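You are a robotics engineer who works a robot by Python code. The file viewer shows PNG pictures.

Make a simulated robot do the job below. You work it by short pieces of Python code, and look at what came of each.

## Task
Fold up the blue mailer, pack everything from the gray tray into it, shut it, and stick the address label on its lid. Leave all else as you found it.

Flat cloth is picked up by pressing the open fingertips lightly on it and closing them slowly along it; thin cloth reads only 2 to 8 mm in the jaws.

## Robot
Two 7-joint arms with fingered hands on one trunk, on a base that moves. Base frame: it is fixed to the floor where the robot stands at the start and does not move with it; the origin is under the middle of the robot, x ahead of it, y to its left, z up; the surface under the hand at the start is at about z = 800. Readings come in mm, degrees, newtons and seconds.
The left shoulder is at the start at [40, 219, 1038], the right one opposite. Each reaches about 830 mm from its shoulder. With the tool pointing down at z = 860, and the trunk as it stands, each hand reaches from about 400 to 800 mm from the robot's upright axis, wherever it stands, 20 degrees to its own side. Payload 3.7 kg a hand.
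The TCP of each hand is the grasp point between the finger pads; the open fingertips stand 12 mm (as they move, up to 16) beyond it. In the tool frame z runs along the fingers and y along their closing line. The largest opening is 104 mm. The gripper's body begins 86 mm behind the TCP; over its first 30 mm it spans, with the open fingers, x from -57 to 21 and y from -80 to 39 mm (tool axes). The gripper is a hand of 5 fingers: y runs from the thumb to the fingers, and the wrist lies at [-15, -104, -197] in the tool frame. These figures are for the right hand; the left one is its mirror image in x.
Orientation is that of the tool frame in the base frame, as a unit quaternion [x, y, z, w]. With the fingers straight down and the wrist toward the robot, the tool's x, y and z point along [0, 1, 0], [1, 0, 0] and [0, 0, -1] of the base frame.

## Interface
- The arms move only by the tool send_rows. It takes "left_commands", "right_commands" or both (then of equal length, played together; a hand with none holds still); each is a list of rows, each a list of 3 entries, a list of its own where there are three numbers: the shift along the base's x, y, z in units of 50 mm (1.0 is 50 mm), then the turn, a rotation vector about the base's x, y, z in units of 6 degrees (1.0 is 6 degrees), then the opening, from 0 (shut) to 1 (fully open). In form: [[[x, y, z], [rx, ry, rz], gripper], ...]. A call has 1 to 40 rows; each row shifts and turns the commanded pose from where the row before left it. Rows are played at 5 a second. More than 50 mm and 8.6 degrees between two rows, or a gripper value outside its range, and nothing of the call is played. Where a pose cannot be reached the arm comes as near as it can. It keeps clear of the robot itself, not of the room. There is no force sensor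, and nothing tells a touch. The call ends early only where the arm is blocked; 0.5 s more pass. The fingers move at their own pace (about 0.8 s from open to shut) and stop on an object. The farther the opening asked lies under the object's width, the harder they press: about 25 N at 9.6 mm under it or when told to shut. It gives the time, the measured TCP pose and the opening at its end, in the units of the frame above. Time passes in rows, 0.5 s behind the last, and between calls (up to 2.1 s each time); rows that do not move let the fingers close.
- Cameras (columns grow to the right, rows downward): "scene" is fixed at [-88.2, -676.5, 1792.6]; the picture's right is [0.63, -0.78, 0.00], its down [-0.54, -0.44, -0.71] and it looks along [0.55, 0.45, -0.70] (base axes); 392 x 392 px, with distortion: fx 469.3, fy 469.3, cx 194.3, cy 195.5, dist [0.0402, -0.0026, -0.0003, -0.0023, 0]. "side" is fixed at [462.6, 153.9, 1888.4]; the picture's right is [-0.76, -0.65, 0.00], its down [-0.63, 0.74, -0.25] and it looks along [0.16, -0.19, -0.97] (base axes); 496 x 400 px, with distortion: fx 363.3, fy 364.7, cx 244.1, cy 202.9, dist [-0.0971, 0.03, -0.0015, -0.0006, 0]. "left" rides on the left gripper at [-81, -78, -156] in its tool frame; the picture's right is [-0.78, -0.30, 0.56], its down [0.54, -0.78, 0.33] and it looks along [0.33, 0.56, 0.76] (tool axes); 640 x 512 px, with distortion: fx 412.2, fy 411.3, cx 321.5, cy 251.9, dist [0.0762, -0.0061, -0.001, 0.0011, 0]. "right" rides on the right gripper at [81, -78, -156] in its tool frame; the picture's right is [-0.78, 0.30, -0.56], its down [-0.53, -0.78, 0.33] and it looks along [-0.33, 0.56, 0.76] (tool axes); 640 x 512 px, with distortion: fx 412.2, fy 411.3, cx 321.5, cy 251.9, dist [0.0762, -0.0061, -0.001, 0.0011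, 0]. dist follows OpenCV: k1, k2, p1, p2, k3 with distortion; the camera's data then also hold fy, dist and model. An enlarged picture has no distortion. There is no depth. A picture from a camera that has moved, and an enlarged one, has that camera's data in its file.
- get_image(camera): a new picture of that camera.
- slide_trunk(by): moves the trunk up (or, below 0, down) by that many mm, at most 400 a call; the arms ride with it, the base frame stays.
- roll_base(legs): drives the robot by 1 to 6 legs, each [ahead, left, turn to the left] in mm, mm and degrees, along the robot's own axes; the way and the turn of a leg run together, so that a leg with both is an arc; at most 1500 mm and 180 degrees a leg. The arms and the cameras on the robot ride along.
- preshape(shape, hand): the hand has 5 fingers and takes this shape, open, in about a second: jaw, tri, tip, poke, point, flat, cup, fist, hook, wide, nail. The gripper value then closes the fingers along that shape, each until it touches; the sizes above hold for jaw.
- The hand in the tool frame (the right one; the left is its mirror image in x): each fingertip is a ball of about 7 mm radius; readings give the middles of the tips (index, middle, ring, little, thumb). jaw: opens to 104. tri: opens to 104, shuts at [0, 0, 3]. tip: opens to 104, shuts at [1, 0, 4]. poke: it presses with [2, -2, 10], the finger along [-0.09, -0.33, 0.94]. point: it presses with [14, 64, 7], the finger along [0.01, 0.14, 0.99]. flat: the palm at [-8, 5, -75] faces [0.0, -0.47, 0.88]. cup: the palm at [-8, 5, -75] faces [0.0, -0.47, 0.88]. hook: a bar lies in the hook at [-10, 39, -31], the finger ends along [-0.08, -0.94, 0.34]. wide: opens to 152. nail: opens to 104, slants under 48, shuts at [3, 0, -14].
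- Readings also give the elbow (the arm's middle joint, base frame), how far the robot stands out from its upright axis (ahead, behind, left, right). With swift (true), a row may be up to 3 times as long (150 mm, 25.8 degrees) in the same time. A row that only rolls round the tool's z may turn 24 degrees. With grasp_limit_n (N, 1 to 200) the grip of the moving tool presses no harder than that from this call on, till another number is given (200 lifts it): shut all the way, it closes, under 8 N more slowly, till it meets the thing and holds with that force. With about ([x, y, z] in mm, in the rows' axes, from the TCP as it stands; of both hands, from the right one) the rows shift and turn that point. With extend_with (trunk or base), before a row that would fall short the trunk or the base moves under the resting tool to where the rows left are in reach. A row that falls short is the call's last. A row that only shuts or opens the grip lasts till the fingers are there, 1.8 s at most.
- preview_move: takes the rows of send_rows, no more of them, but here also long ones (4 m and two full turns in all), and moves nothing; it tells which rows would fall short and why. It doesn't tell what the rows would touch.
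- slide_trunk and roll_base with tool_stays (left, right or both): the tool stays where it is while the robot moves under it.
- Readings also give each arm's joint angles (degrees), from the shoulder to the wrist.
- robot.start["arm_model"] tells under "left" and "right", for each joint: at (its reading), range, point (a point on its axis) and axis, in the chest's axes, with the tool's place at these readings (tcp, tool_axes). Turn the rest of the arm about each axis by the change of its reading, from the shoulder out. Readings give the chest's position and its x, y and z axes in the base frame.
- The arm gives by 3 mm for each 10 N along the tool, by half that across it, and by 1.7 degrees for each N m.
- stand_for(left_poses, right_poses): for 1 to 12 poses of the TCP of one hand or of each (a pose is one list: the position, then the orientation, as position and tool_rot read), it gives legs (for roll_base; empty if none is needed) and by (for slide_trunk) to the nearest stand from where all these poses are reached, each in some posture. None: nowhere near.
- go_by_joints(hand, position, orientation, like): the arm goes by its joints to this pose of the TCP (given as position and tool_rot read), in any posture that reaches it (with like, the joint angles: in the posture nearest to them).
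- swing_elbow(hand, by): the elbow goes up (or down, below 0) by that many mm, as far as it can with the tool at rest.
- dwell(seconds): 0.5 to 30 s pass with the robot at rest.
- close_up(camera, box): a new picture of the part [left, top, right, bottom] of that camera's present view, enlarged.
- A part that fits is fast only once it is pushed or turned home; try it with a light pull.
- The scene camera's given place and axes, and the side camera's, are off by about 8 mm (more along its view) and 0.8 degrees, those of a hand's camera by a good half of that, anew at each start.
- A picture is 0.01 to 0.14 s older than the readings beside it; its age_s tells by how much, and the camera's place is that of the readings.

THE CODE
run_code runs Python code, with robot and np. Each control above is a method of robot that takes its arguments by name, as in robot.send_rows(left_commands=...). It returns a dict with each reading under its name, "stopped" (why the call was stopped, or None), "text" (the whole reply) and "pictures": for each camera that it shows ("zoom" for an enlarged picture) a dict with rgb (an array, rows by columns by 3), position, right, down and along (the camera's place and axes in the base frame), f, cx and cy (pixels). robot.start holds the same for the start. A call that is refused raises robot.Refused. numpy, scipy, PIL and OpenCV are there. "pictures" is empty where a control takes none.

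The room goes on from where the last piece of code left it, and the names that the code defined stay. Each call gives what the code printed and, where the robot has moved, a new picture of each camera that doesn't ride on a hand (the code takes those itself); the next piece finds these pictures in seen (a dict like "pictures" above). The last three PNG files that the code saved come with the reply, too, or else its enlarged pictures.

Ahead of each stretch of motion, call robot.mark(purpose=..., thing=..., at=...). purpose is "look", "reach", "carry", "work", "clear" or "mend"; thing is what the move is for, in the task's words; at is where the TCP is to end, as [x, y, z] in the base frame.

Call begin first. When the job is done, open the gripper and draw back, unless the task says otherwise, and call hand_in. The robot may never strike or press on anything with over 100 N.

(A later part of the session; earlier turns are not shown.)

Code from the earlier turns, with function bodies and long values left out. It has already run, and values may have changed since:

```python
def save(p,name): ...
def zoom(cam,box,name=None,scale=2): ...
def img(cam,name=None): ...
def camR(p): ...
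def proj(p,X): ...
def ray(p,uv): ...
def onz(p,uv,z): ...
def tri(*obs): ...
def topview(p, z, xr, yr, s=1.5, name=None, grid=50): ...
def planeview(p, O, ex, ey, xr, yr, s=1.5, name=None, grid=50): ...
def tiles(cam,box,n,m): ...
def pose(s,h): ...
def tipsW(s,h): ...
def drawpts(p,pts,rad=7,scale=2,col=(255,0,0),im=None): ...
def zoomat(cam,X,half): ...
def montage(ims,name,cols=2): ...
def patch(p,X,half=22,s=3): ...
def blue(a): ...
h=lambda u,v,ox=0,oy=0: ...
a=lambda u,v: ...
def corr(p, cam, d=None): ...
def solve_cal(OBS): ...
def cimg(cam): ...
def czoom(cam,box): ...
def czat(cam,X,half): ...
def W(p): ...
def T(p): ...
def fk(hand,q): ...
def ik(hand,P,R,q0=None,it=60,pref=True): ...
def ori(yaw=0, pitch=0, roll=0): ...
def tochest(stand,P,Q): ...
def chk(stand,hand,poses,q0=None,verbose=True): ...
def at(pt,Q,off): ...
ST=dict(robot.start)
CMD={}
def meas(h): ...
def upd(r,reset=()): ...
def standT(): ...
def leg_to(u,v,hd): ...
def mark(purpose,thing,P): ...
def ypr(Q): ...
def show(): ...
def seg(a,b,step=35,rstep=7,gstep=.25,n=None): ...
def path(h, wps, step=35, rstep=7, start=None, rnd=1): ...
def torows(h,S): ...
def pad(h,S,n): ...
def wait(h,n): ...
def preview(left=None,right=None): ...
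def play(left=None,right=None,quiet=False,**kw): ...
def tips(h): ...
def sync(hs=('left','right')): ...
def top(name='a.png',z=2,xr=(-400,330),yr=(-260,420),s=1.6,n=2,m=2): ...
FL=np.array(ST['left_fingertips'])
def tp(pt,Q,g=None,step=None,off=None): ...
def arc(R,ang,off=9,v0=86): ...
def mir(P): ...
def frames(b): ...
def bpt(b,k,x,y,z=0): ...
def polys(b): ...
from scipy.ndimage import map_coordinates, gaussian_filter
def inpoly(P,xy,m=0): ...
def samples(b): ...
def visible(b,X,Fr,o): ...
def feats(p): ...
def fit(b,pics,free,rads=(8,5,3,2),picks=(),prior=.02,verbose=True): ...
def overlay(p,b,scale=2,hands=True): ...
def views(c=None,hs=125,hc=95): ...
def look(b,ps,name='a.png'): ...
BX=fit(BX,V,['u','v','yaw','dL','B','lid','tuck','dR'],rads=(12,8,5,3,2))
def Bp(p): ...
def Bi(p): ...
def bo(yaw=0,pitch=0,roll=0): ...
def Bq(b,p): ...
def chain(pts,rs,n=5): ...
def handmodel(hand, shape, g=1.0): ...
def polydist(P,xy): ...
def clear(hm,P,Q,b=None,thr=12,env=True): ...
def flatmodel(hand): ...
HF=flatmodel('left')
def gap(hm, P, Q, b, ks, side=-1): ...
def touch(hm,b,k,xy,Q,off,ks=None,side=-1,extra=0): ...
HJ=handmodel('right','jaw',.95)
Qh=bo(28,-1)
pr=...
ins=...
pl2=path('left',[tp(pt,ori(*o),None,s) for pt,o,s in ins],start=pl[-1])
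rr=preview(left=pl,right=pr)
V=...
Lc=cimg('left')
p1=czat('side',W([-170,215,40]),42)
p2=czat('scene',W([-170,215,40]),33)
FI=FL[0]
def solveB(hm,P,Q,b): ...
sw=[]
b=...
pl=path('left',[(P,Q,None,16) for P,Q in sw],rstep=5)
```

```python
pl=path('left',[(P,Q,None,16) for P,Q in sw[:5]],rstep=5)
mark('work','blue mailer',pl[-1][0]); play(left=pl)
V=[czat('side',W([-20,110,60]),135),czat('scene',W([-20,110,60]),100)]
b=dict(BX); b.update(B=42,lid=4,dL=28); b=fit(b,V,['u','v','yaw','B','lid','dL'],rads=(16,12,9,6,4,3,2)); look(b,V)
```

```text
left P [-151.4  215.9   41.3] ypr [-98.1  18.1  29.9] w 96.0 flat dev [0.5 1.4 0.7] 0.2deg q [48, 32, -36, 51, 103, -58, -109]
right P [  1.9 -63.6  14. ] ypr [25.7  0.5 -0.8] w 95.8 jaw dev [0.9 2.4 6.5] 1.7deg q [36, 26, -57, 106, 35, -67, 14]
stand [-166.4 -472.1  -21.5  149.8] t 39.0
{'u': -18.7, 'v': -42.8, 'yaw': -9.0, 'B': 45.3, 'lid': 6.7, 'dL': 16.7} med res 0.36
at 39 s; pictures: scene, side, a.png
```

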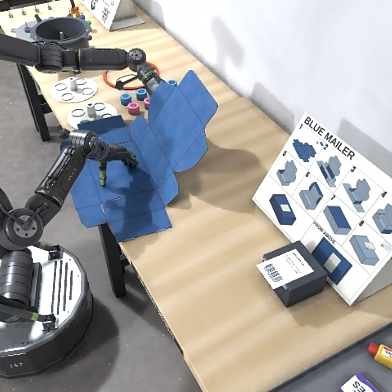

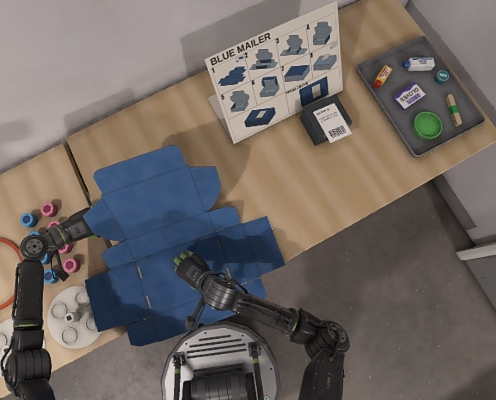

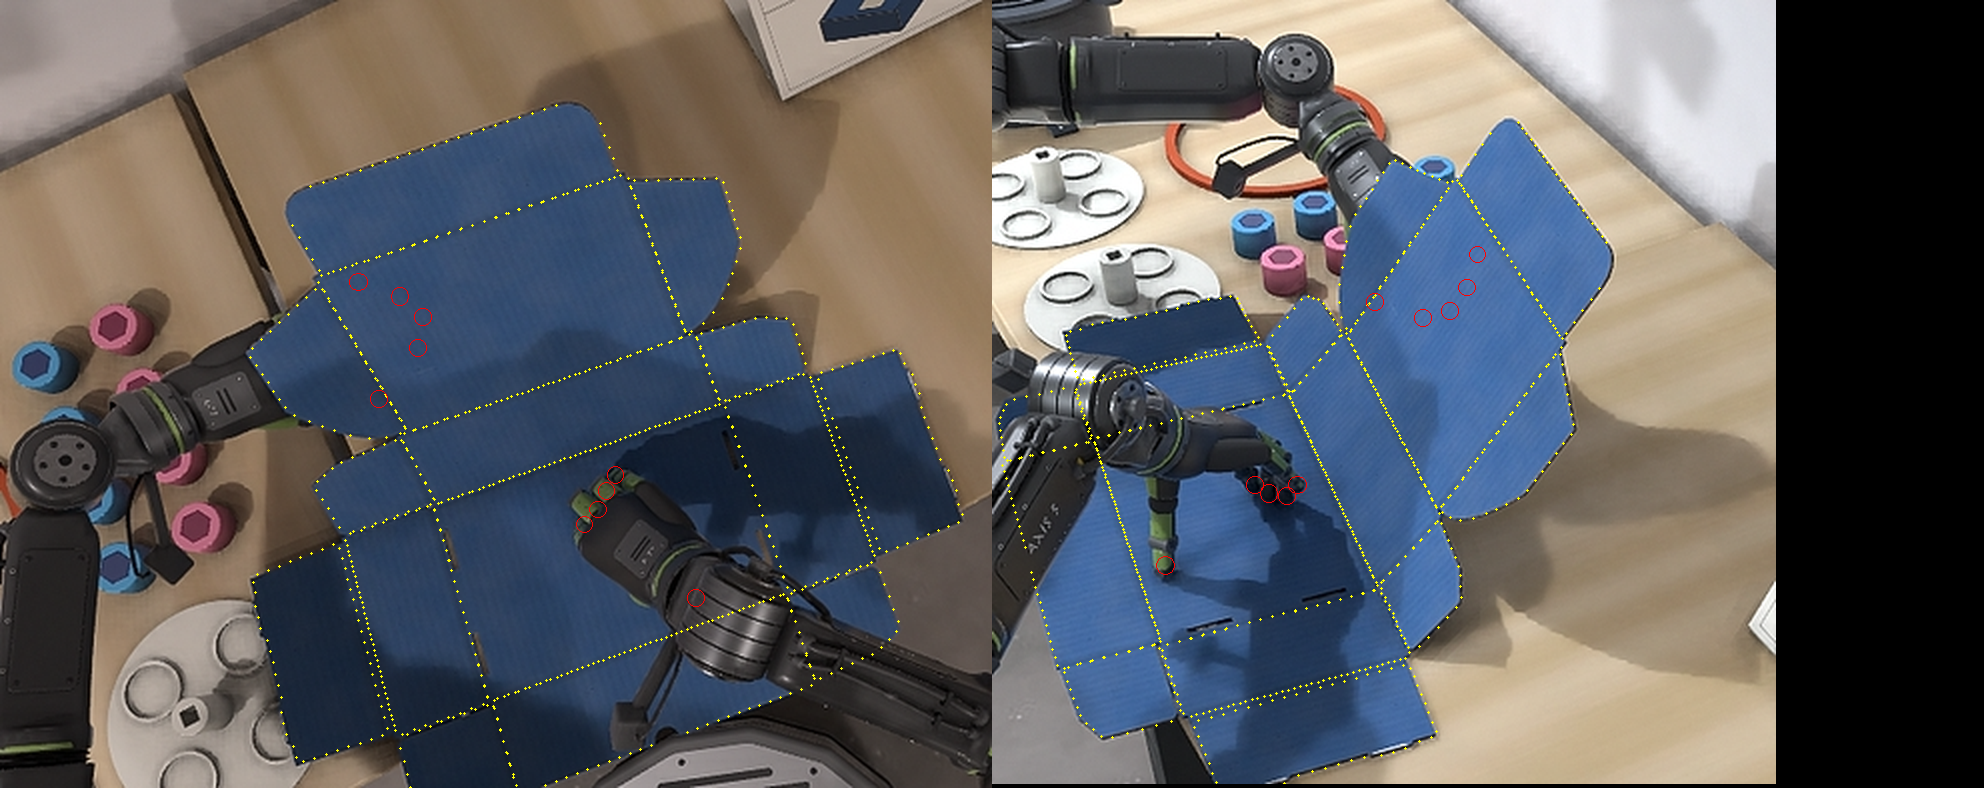

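```python
BX.update(b)
sw=[]
for ang,xy,o in ((58,(-58,212),(-93,15,30)),(72,(-45,205),(-96,12,30)),(88,(-42,200),(-98,10,30)),(103,(-42,198),(-98,10,30)),(116,(-42,196),(-98,10,30))):
    b=dict(BX); b.update(B=ang,lid=6,dL=15); Q=bo(*o)
    P=touch(HF,b,'lid',xy,Q,FI,['B','lid']); sw.append((P,Q))
    print(ang,Bi(P+Q.apply(FI)).round(0),Bi(P+Q.apply(FL[4])).round(0),clear(HF,P,Q,b,12), [c for c in clear(HJ,*meas('right'),b,12,False) if 'floor' not in c and '/F' not in c])
pl=path('left',[(P,Q,None,16) for P,Q in sw],rstep=5)
rr=preview(left=pl)
pl=path('left',[(P,Q,None,16) for P,Q in sw[:3]],rstep=5)
mark('work','blue mailer',sw[-1][0]); play(left=pl)
V=[czat('side',W([-20,30,90]),135),czat('scene',W([-20,30,110]),100)]
b=dict(BX); b.update(B=88,lid=6,dL=15); b=fit(b,V,['u','v','yaw','B','lid','dL'],rads=(16,12,9,6,4,3,2)); look(b,V)
```

```text
58 [-58. 179.  96.] [-104.  152.   92.] ['thumb/lid- 0', 'thumb/dL- 0', 'palm/dL- 8'] []
72 [-45. 155. 108.] [-92. 129. 106.] ['thumb/lid- -0', 'thumb/dL- 0'] []
88 [-42. 122. 118.] [-89.  97. 117.] ['thumb/lid- 0', 'thumb/dL- 0'] []
103 [-42.  89. 120.] [-89.  64. 120.] ['thumb/lid- -0', 'thumb/dL- 0'] []
116 [-42.  61. 115.] [-89.  36. 114.] ['thumb/lid- 0', 'thumb/dL- 1'] ['ring/B+ 8', 'little/B+ 3', 'little/lid+ 5', 'palm/lid+ 5', 'wrist/lid+ 3', 'wrist/tuck+ -3']
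preview 13 every row is in reach
left fingertips at the last pose, as now bent (base frame): [[710.0, 233.0, 915.0], [720.0, 211.0, 923.0], [739.0, 207.0, 937.0], [768.0, 216.0, 952.0], [711.0, 285.0, 914.0]]
left P [-116.6  140.5   87.6] ypr [-106.6   10.3   29.9] w 0.1 flat dev [2.5 0.3 0.8] 0.4deg q [46, 40, -45, 80, 92, -54, -84]
right P [  1.7 -64.   13.5] ypr [25.8  0.5 -0.7] w 97.2 jaw dev [0.6 2.  6. ] 1.6deg q [36, 26, -57, 106, 35, -67, 14]
stand [-166.6 -472.   -21.5  151.2] t 41.1
{'u': -19.5, 'v': -42.3, 'yaw': -8.9, 'B': 82.1, 'lid': 12.4, 'dL': 18.4} med res 0.48
at 41 s; pictures: scene, side, a.png
```

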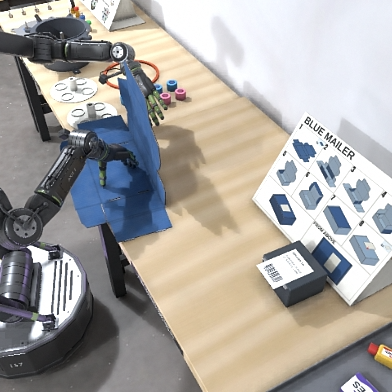

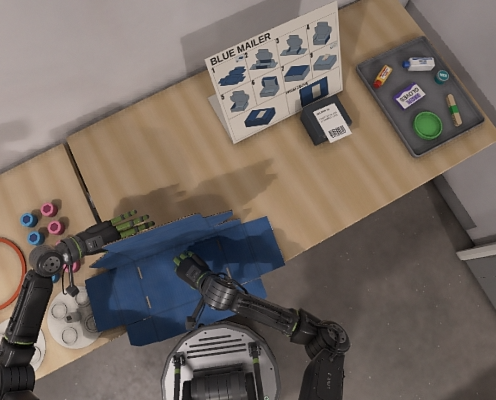

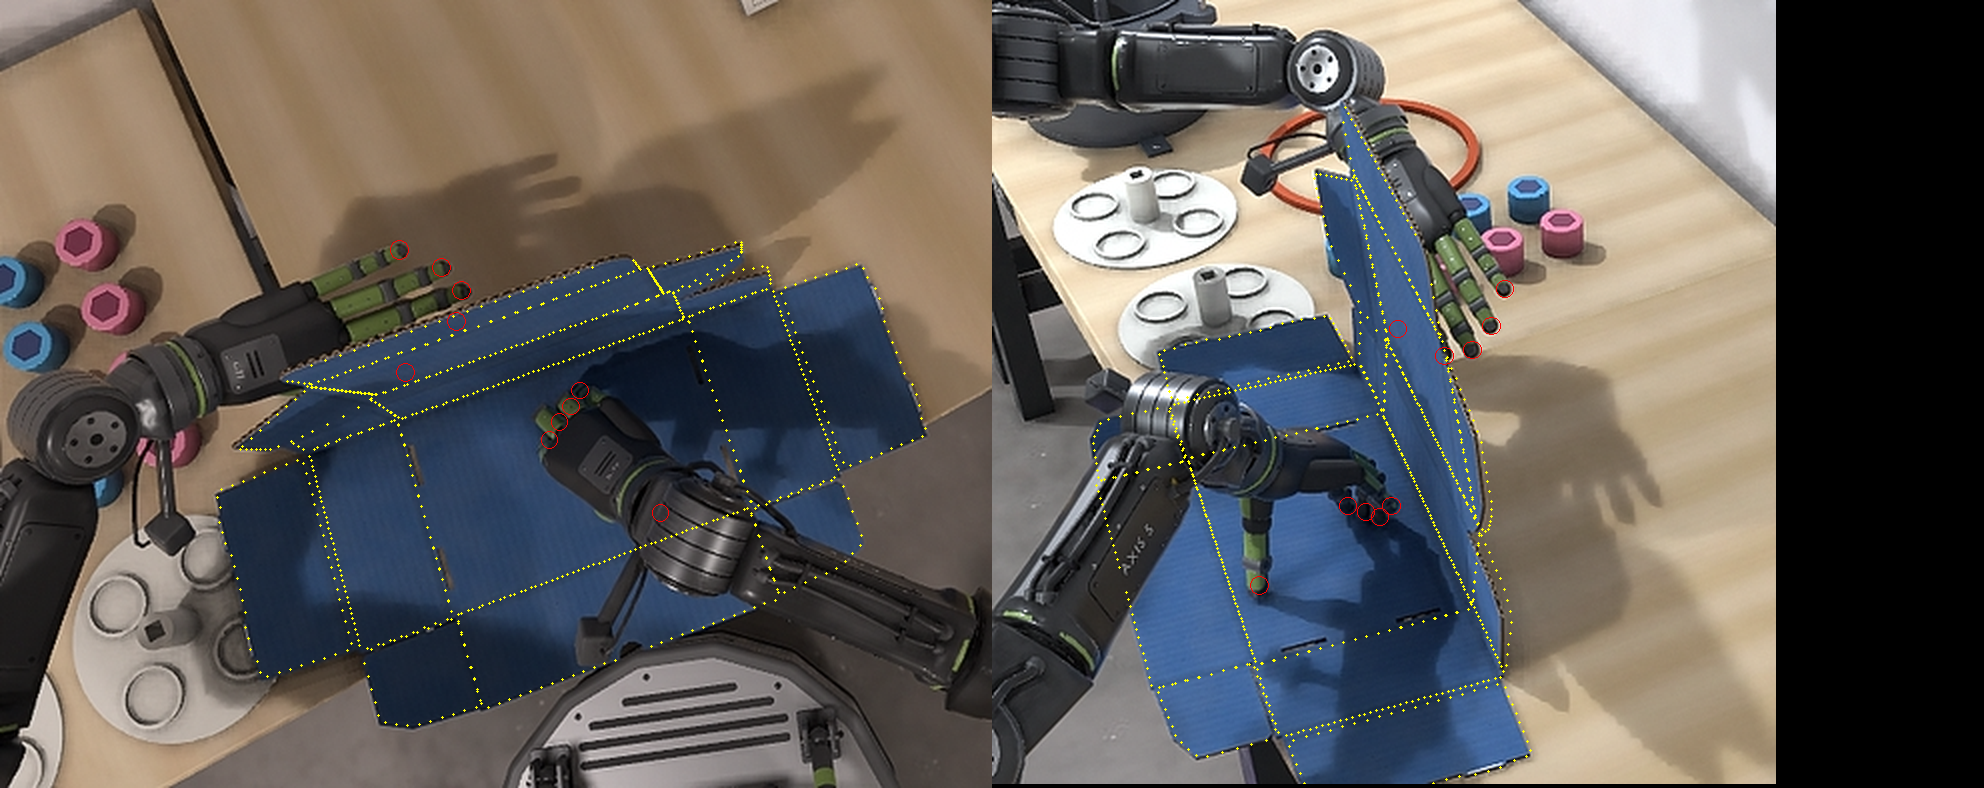

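```python
BX.update(b)
Ph=Bp([22,-42,7.5]);Qh=bo(15,-1)
for ang in (118,124,130):
    bb=dict(BX); bb.update(B=ang,lid=3); print(ang,[c for c in clear(HJ,Ph+[0,0,6],Qh,bb,15,False) if 'floor' not in c and '/F' not in c])
sw=[]
for ang,xy,o in ((96,(-45,180),(-100,8,22)),(108,(-48,165),(-102,6,15)),(116,(-50,160),(-102,5,12)),(123,(-50,160),(-102,5,12))):
    b=dict(BX); b.update(B=ang,lid=4,dL=15); Q=bo(*o)
    P=touch(HF,b,'lid',xy,Q,FI,['B','lid']); sw.append((P,Q))
    print(ang,Bi(P+Q.apply(FI)).round(0),Bi(P+Q.apply(FL[4])).round(0),clear(HF,P,Q,b,12))
```

```text
118 []
124 ['wrist/lid+ 12', 'wrist/tuck+ -3']
130 ['middle/B+ 12', 'ring/B+ 14', 'little/B+ 13', 'middle/lid+ 12', 'ring/lid+ 13', 'little/lid+ 10', 'palm/lid+ 4', 'wrist/lid+ -14', 'wrist/tuck+ -34']
96 [-45. 106. 100.] [-93.  83. 105.] ['thumb/lid- -0', 'thumb/dL- 1']
108 [-48.  85.  86.] [-96.  63.  96.] ['thumb/lid- 0', 'thumb/dL- 3']
116 [-50.  72.  79.] [-97.  51.  91.] ['thumb/B- 11', 'thumb/lid- -0', 'thumb/dL- 5']
123 [-50.  61.  75.] [-97.  39.  87.] ['index/B- 11', 'index/lid- 11', 'thumb/lid- 0', 'thumb/dL- 5']
at 41 s; pictures: none, as the robot has not moved
```

```python
sw=[]
for ang,xy,o in ((96,(-45,175),(-100,8,22)),(108,(-48,155),(-102,6,17)),(116,(-50,148),(-102,6,15)),(123,(-50,146),(-102,6,15))):
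    b=dict(BX); b.update(B=ang,lid=3,dL=15); Q=bo(*o)
    P=touch(HF,b,'B',xy,Q,FI,['B','lid']); sw.append((P,Q))
    print(ang,Bi(P+Q.apply(FI)).round(0),Bi(P+Q.apply(FL[4])).round(0),clear(HF,P,Q,b,12))
pl=path('left',[(P,Q,None,14) for P,Q in sw],rstep=5)
pr=path('right',[(Ph,Qh,None,9)],rstep=6)
rr=preview(left=pl,right=pr)
if 'every row' in rr['text']:
    mark('work','blue mailer',sw[-1][0]); play(left=pl,right=pr)
    V=[czat('side',W([-20,0,90]),135),czat('scene',W([-20,0,110]),100)]
    b=dict(BX); b.update(B=121,lid=4,dL=15); b=fit(b,V,['u','v','yaw','B','lid','dL','eBL','eBR'],rads=(16,12,9,6,4,3,2)); look(b,V)
```

```text
96 [-45. 108.  93.] [-93.  84.  98.] ['thumb/B- 12', 'thumb/lid- -0', 'thumb/dL- 1']
108 [-48.  90.  75.] [-96.  68.  85.] ['thumb/B- 2', 'thumb/lid- -0', 'thumb/eBL- 11', 'thumb/dL- 3']
116 [-50.  80.  67.] [-98.  59.  78.] ['thumb/B- 0', 'thumb/lid- -0', 'thumb/eBL- 8', 'thumb/dL- 4']
123 [-50.  71.  63.] [-98.  50.  74.] ['thumb/B- 0', 'thumb/lid- -0', 'thumb/eBL- 8', 'thumb/dL- 5']
preview 8 every row is in reach
left fingertips at the last pose, as now bent (base frame): [[723.0, 234.0, 862.0], [734.0, 212.0, 865.0], [755.0, 204.0, 874.0], [787.0, 210.0, 886.0], [729.0, 287.0, 875.0]]
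right fingertips at the last pose, as now bent (base frame): [[645.0, 221.0, 803.0], [642.0, 204.0, 803.0], [637.0, 189.0, 806.0], [632.0, 174.0, 825.0], [534.0, 245.0, 806.0]]
left P [-137.6   89.5   33.2] ypr [-110.5    6.3   14.6] w 0.1 flat dev [0.6 1.  1.4] 0.6deg q [45, 40, -48, 79, 93, -63, -78]
right P [ -7.  -85.1  13.8] ypr [ 6.4  0.8 -0.1] w 95.6 jaw dev [-2.7  2.2  6.3] 1.8deg q [30, 23, -57, 113, 17, -77, 36]
stand [-166.6 -472.   -21.5  150.2] t 43.2
{'u': -11.7, 'v': -47.3, 'yaw': -6.8, 'B': 120.1, 'lid': 7.9, 'dL': -85.5, 'eBL': -4.0, 'eBR': -0.2} med res 0.59
at 43 s; pictures: scene, side, a.png
```

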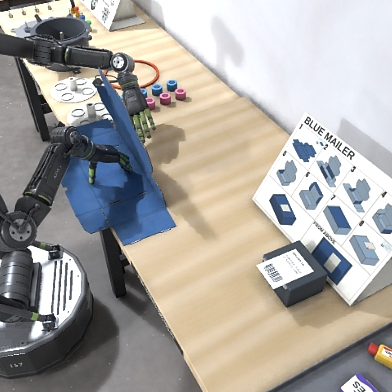

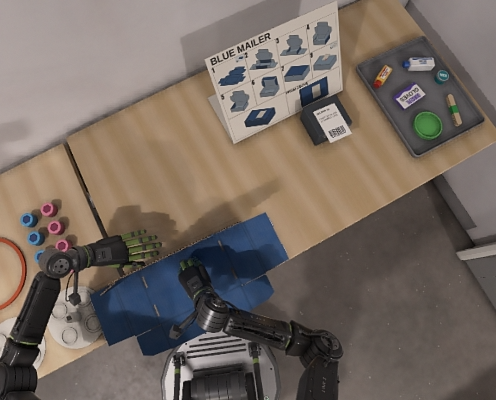

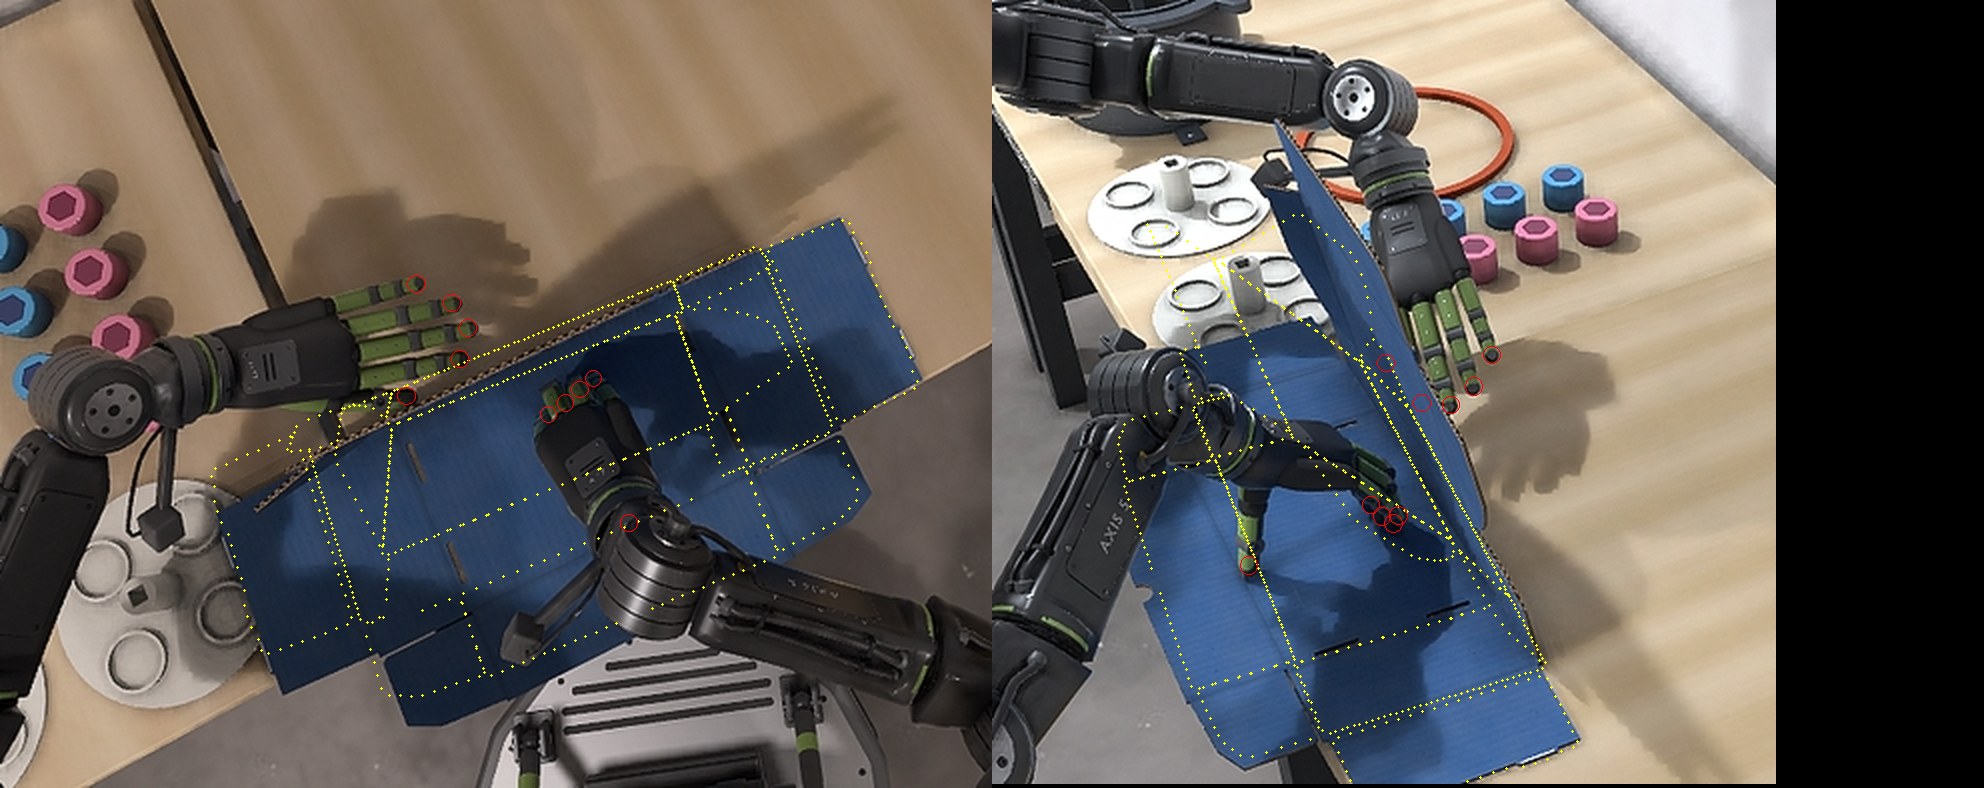

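```python
b=dict(BX); b.update(u=-13,v=-60,yaw=-1,B=101,lid=2,dL=15,eBL=0,eBR=0); b=fit(b,V,['u','v','yaw','B','lid','dL'],rads=(10,7,5,3,2),prior=.1); look(b,V)
print(ST['right_fingertips'],ST['left_fingertips'])
```

```text
{'u': -11.4, 'v': -62.0, 'yaw': -3.0, 'B': 100.8, 'lid': -0.5, 'dL': 12.6} med res 0.29
[[6.1, 55.8, 4.2], [-10.8, 55.8, 4.7], [-27.2, 57.6, 1.6], [-43.0, 55.8, -19.0], [-0.2, -58.0, 2.3]] [[-12.3, 97.1, -23.6], [11.1, 105.9, -19.0], [33.4, 97.5, -23.9], [53.7, 73.6, -32.9], [-33.7, 57.3, -46.8]]
at 43 s; pictures: a.png
```

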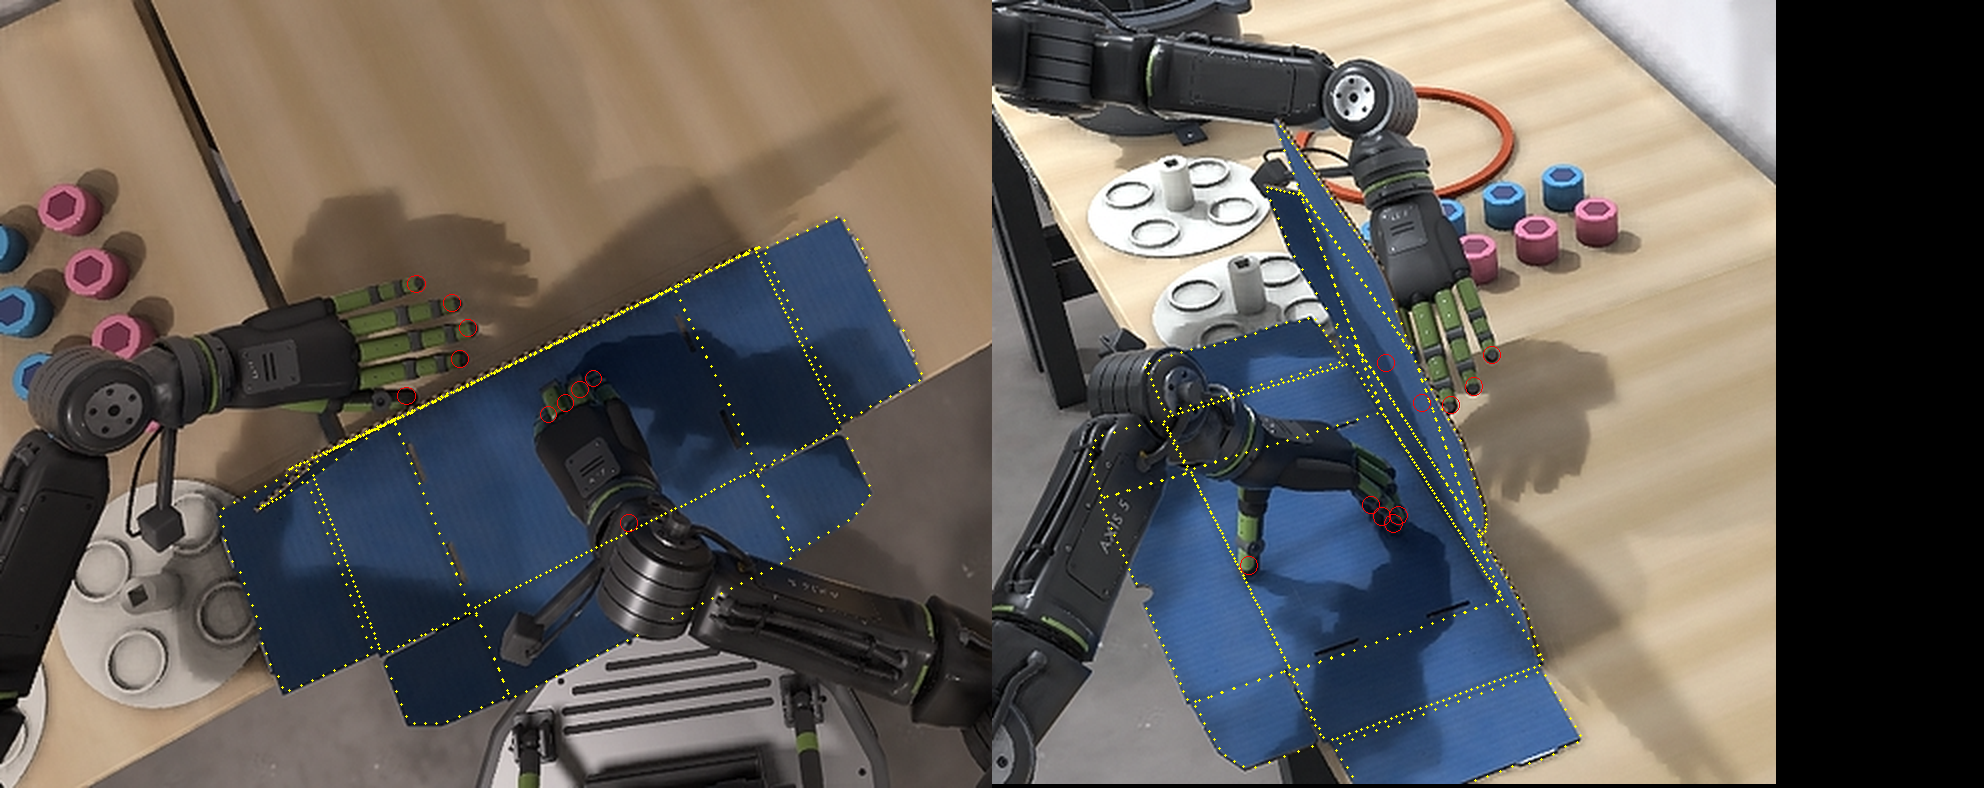

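```python
BX.update(b)
sw=[]
for ang,xy,o in ((110,(-45,148),(-104,6,15)),(118,(-42,148),(-104,6,15)),(125,(-40,148),(-104,6,15))):
    b=dict(BX); b.update(B=ang,lid=1,dL=13); Q=bo(*o)
    P=touch(HF,b,'B',xy,Q,FI,['B','lid']); sw.append((P,Q))
    print(ang,Bi(P+Q.apply(FI)).round(0),clear(HF,P,Q,b,8),[c for c in clear(HJ,*meas('right'),b,10,False) if 'floor' not in c and '/F' not in c])
pl=path('left',[(P,Q,None,10) for P,Q in sw],rstep=5)
mark('work','blue mailer',sw[-1][0]); play(left=pl); print(ST['left_fingertips'])
V=[czat('side',W([-20,0,90]),135),czat('scene',W([-20,-20,110]),100)]
b=dict(BX); b.update(B=119,lid=1,dL=13); b=fit(b,V,['u','v','yaw','B','lid','dL'],rads=(12,9,6,4,3,2),prior=.1); look(b,V)
```

```text
110 [-45.  88.  68.] ['thumb/B- 0', 'thumb/lid- -0', 'thumb/dL- 4'] []
118 [-42.  76.  66.] ['thumb/B- 0', 'thumb/lid- -0', 'thumb/dL- 6'] ['middle/B+ 10']
125 [-40.  66.  63.] ['thumb/B- 1', 'thumb/lid- -0', 'thumb/dL- 7'] ['middle/B+ 2', 'ring/B+ 6', 'little/B+ 6', 'middle/lid+ 5', 'ring/lid+ 7', 'little/lid+ 5', 'palm/lid+ 5', 'wrist/lid+ 4', 'wrist/tuck+ -6']
left P [-132.    55.7   34.4] ypr [-106.9    6.3   14.8] w 0.1 flat dev [-0.3  2.4  2.7] 0.4deg q [42, 44, -51, 90, 88, -56, -66]
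right P [ -6.8 -85.   14.8] ypr [ 6.3  0.7 -0.2] w 95.6 jaw dev [-2.5  2.2  7.3] 1.7deg q [30, 23, -57, 114, 16, -78, 37]
stand [-166.5 -472.1  -21.5  148.9] t 45.0
[[-12.3, 97.1, -23.6], [11.1, 105.9, -19.0], [33.4, 97.5, -23.9], [53.7, 73.6, -32.9], [-34.8, 58.7, -46.9]]
{'u': -10.8, 'v': -63.6, 'yaw': -2.6, 'B': 121.3, 'lid': -1.1, 'dL': 11.8} med res 0.45
at 45 s; pictures: scene, side, a.png
```

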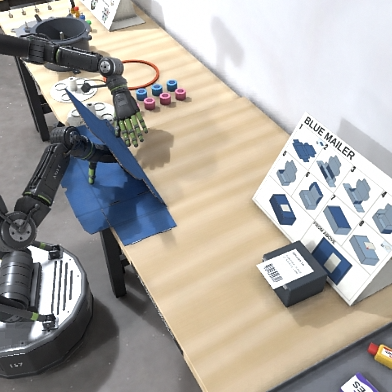

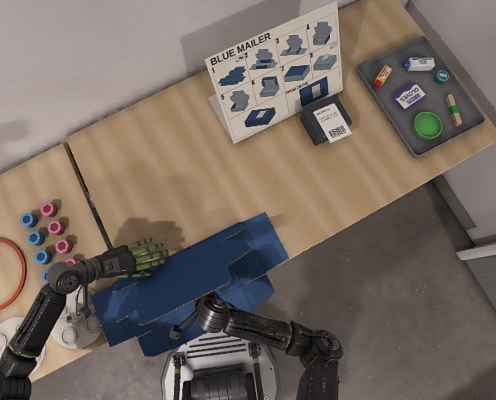

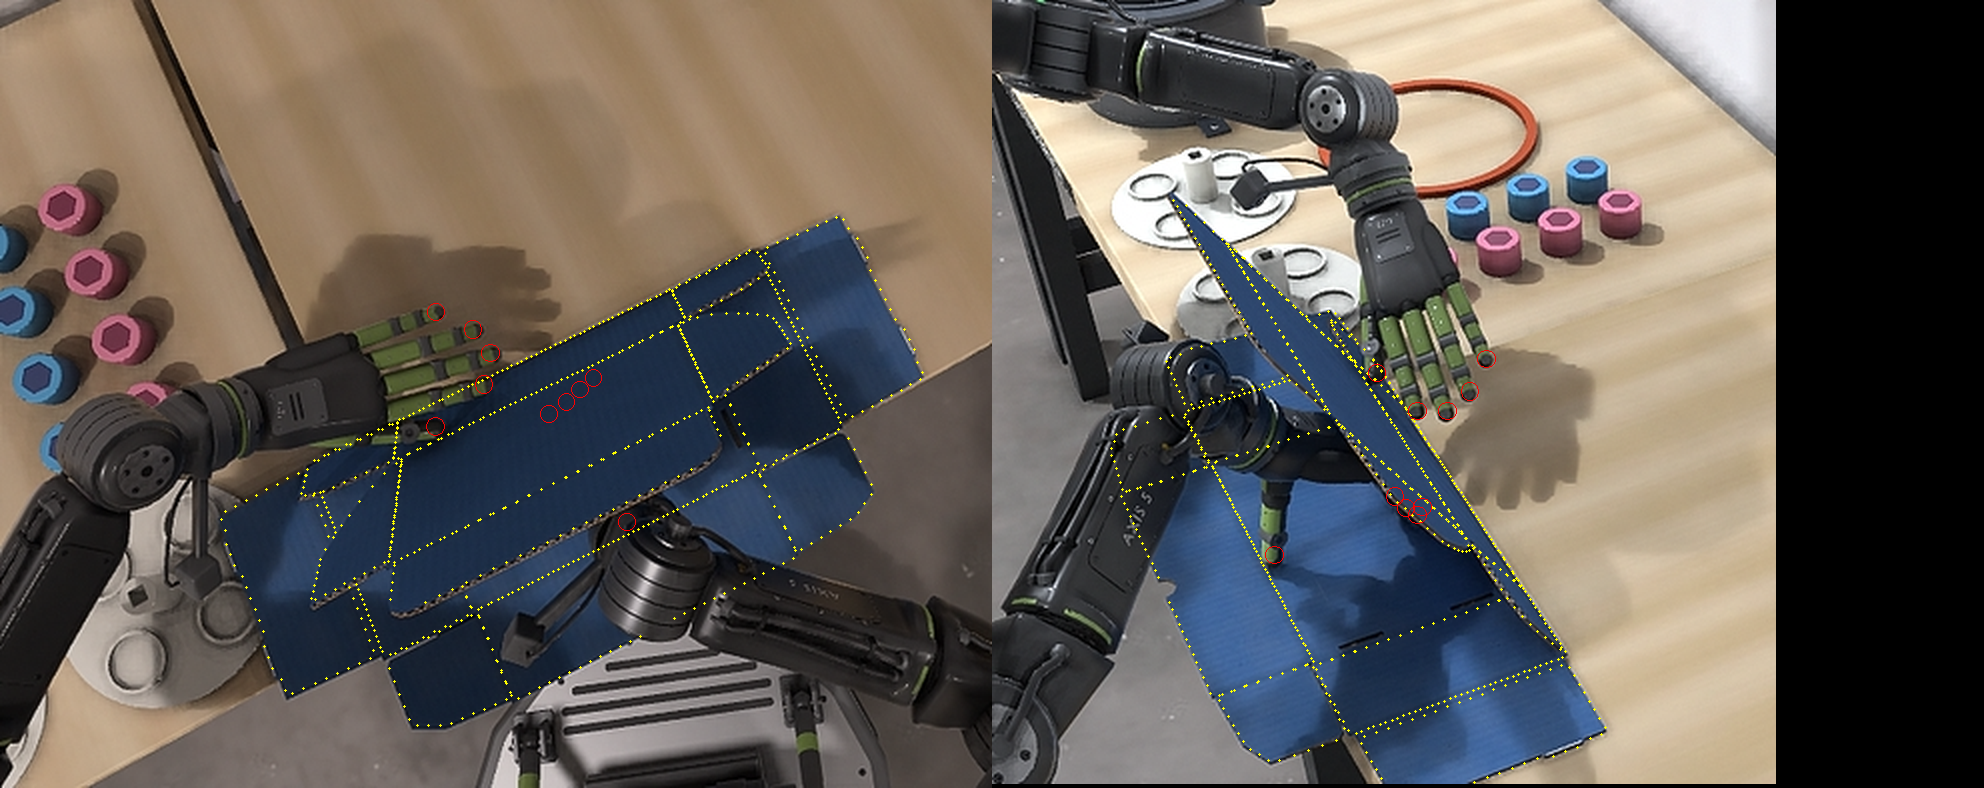

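```python
BX.update(b)
Q=bo(-104,4,8)
pl=path('left',[tp(Bp([-45,112,72]),bo(-104,6,15),None,16,FI),tp(Bp([-75,148,68]),Q,None,20,FI)])
mark('clear','blue mailer',pl[-1][0]); play(left=pl)
V=[czat('side',W([-20,0,90]),135),czat('scene',W([-20,0,110]),100)]
def score(b,pics):
    X,D,Fr=samples(b); tot=0
    for p in pics:
        if 'dt' not in p:
            bl,lu=feats(p); gy,gx=np.gradient(bl); ly,lx=np.gradient(lu); m=bl>.07
            from scipy.ndimage import binary_dilation,distance_transform_edt,binary_erosion
            e=((np.hypot(gx,gy)*3>.07)&binary_dilation(m,iterations=2))|((np.hypot(lx,ly)>.05)&binary_erosion(m,iterations=1))
            p['dt']=distance_transform_edt(~e)
        vis=visible(b,X,Fr,T(p['position'])); uv=proj(p,W(X[vis]))
        d=map_coordinates(p['dt'],[uv[:,1],uv[:,0]],order=1,cval=10); tot+=np.exp(-d/2.5).mean()
    return tot/len(pics)
def scan(b,pics,k,vals):
    s=[score({**b,k:float(v)},pics) for v in vals]; b=dict(b); b[k]=float(vals[int(np.argmax(s))]); return b
b=dict(BX); b.update(lid=0); b=scan(b,V,'B',np.arange(50,120,2.)); print(b['B'])
b=fit(b,V,['u','v','yaw','B','lid','dL'],rads=(6,4,3,2),prior=.1); look(b,V)
```

```text
left P [-164.6  130.5   36.7] ypr [-106.5    4.2    7.9] w 0.1 flat dev [ 1.   0.4 -0.8] 0.3deg q [52, 37, -50, 64, 95, -70, -79]
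right P [ -6.5 -87.1  13.7] ypr [ 6.3  0.7 -0.2] w 95.8 jaw dev [-2.3  0.2  6.2] 1.7deg q [30, 23, -57, 114, 16, -78, 37]
stand [-166.5 -472.1  -21.5  148.9] t 47.5
68.0
{'u': -10.8, 'v': -62.9, 'yaw': -2.6, 'B': 68.4, 'lid': -1.7, 'dL': 14.9} med res 0.39
at 48 s; pictures: scene, side, a.png
```

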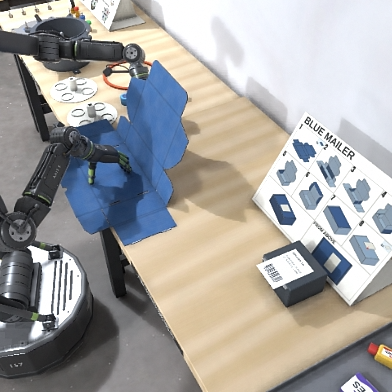

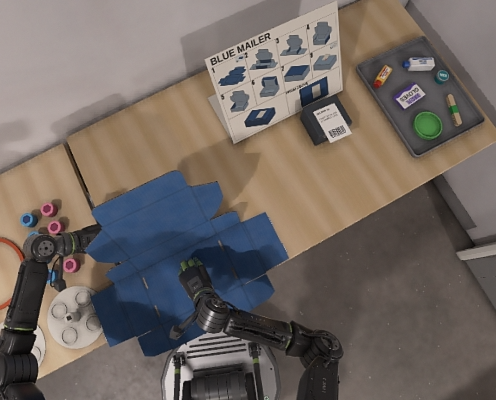

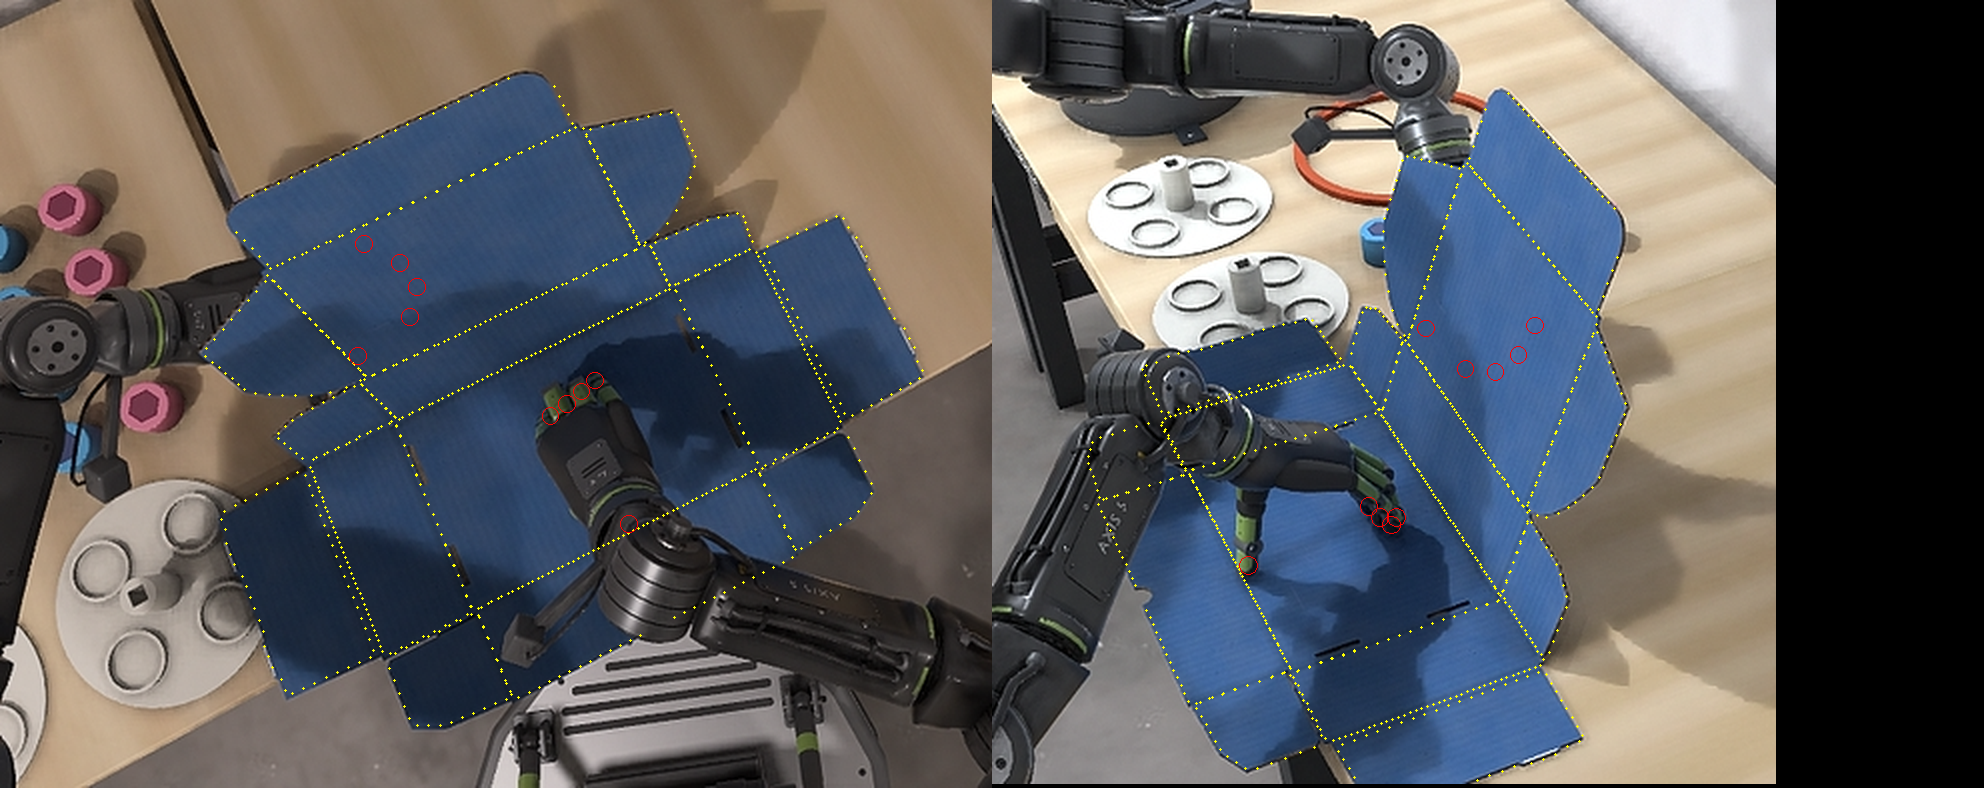

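```python
BX.update(b); print(clear(HF,*meas('left'),BX,8), ST['left_fingertips'])
pl=path('left',[tp(Bp([-100,178,52]),bo(-100,6,6),None,16,FI)])
print(clear(HF,*pl[-1][:2],None,15))
mark('clear','blue mailer',pl[-1][0]); play(left=pl)
V=[czat('side',W([-20,30,90]),135),czat('scene',W([-20,30,110]),100)]
b=dict(BX); b.update(lid=0); b=scan(b,V,'B',np.arange(30,80,2.)); print(b['B'])
b=fit(b,V,['u','v','yaw','B','lid','dL'],rads=(6,4,3,2),prior=.1); look(b,V); print(clear(HF,*meas('left'),b,15))
```

```text
['thumb/lid- 0', 'thumb/dL- 0'] [[-12.3, 97.1, -23.6], [11.1, 105.9, -19.0], [33.4, 97.5, -23.9], [53.7, 73.6, -32.9], [-35.4, 58.0, -47.0]]
[]
left P [-191.9  154.7   17.4] ypr [-102.8    6.1    6.1] w 0.1 flat dev [-0.9  0.1 -0.3] 0.3deg q [53, 35, -47, 53, 98, -72, -86]
right P [ -6.1 -87.   13.2] ypr [ 6.3  0.7 -0.2] w 96.2 jaw dev [-1.9  0.2  5.7] 1.7deg q [30, 23, -57, 114, 16, -78, 37]
stand [-166.5 -472.1  -21.5  148.8] t 48.6
46.0
{'u': -10.7, 'v': -62.9, 'yaw': -2.5, 'B': 45.9, 'lid': -1.4, 'dL': 15.1} med res 0.36
['thumb/eBL- 14', 'thumb/dL- 2', 'palm/dL- 12']
at 49 s; pictures: scene, side, a.png
```

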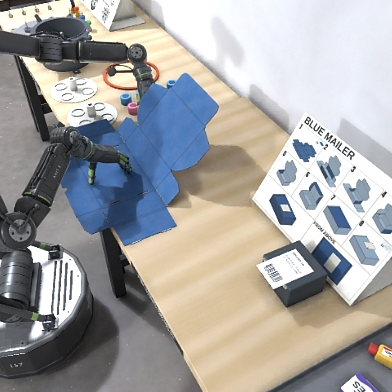

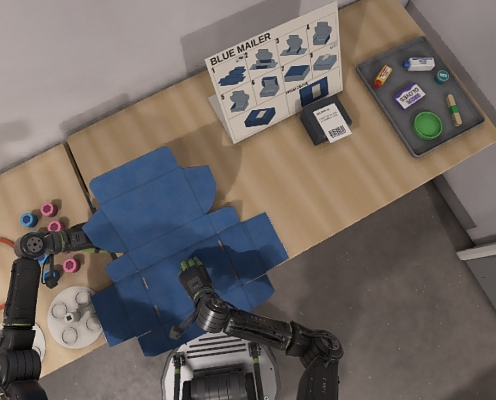

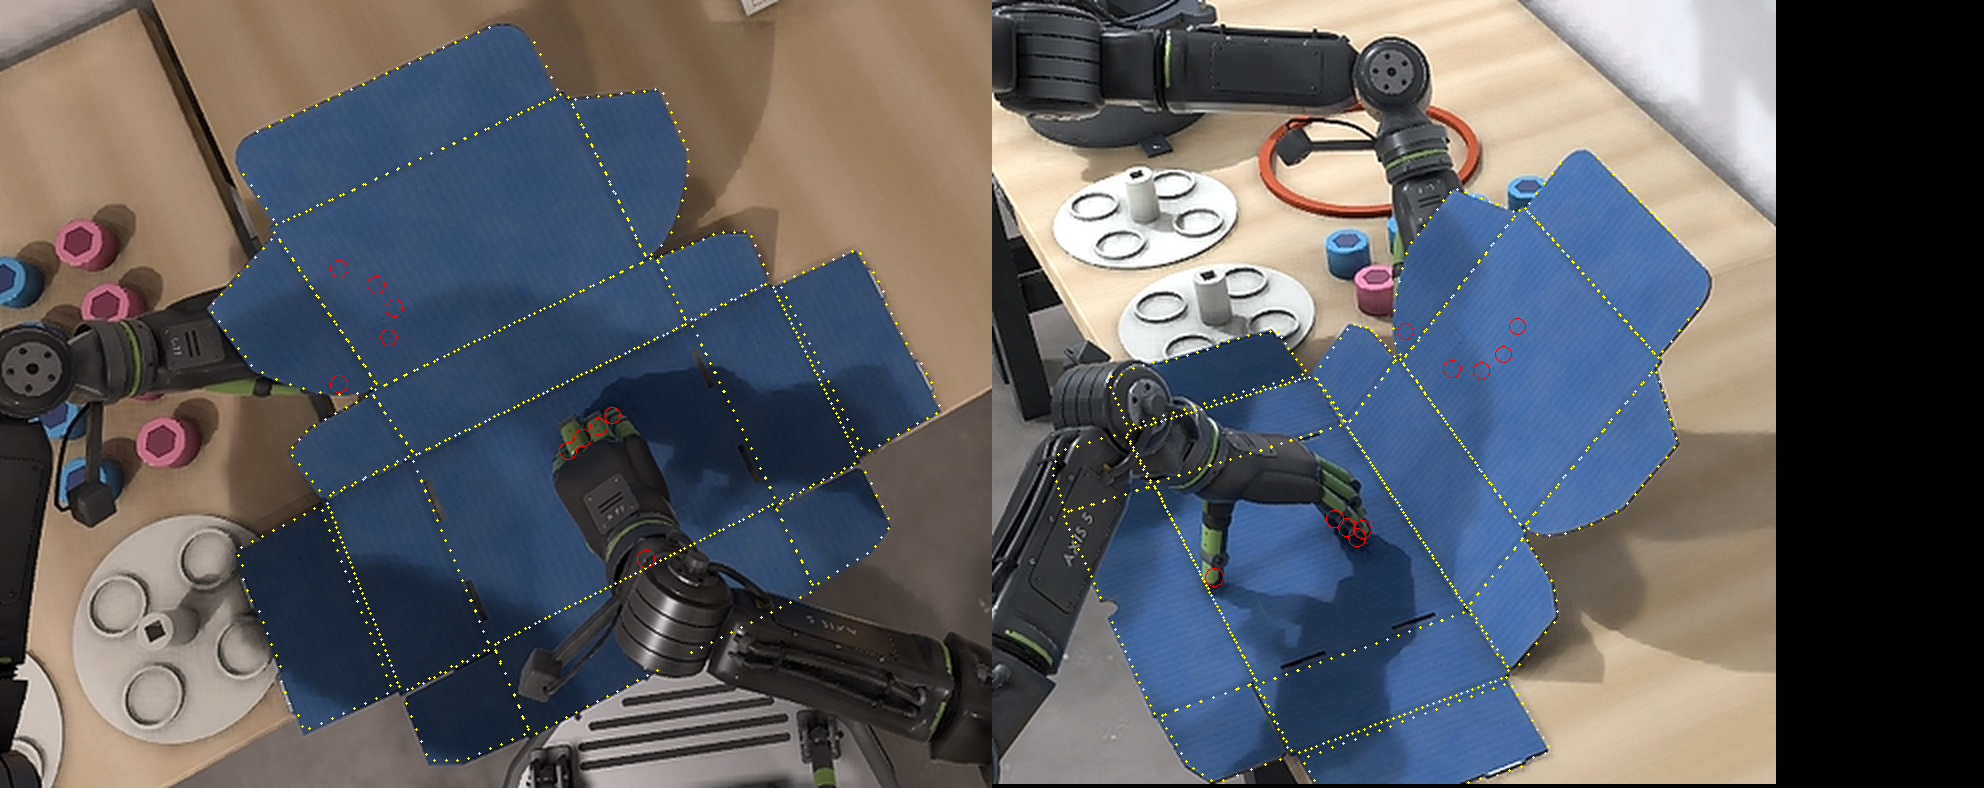

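```python
BX.update(b); print(ST['left_fingertips'])
Lc=cimg('left'); Lz=czoom('left',[170,60,400,244]); p1=czat('side',W(Bp([-150,160,60])),42); p2=czat('scene',W(Bp([-150,160,60])),33)
look(BX,[Lc,Lz,p1,p2])
```

```text
[[-12.3, 97.1, -23.6], [11.1, 105.9, -19.0], [33.4, 97.5, -23.9], [53.7, 73.6, -32.9], [-40.3, 57.0, -47.1]]
at 49 s; pictures: a.png
```

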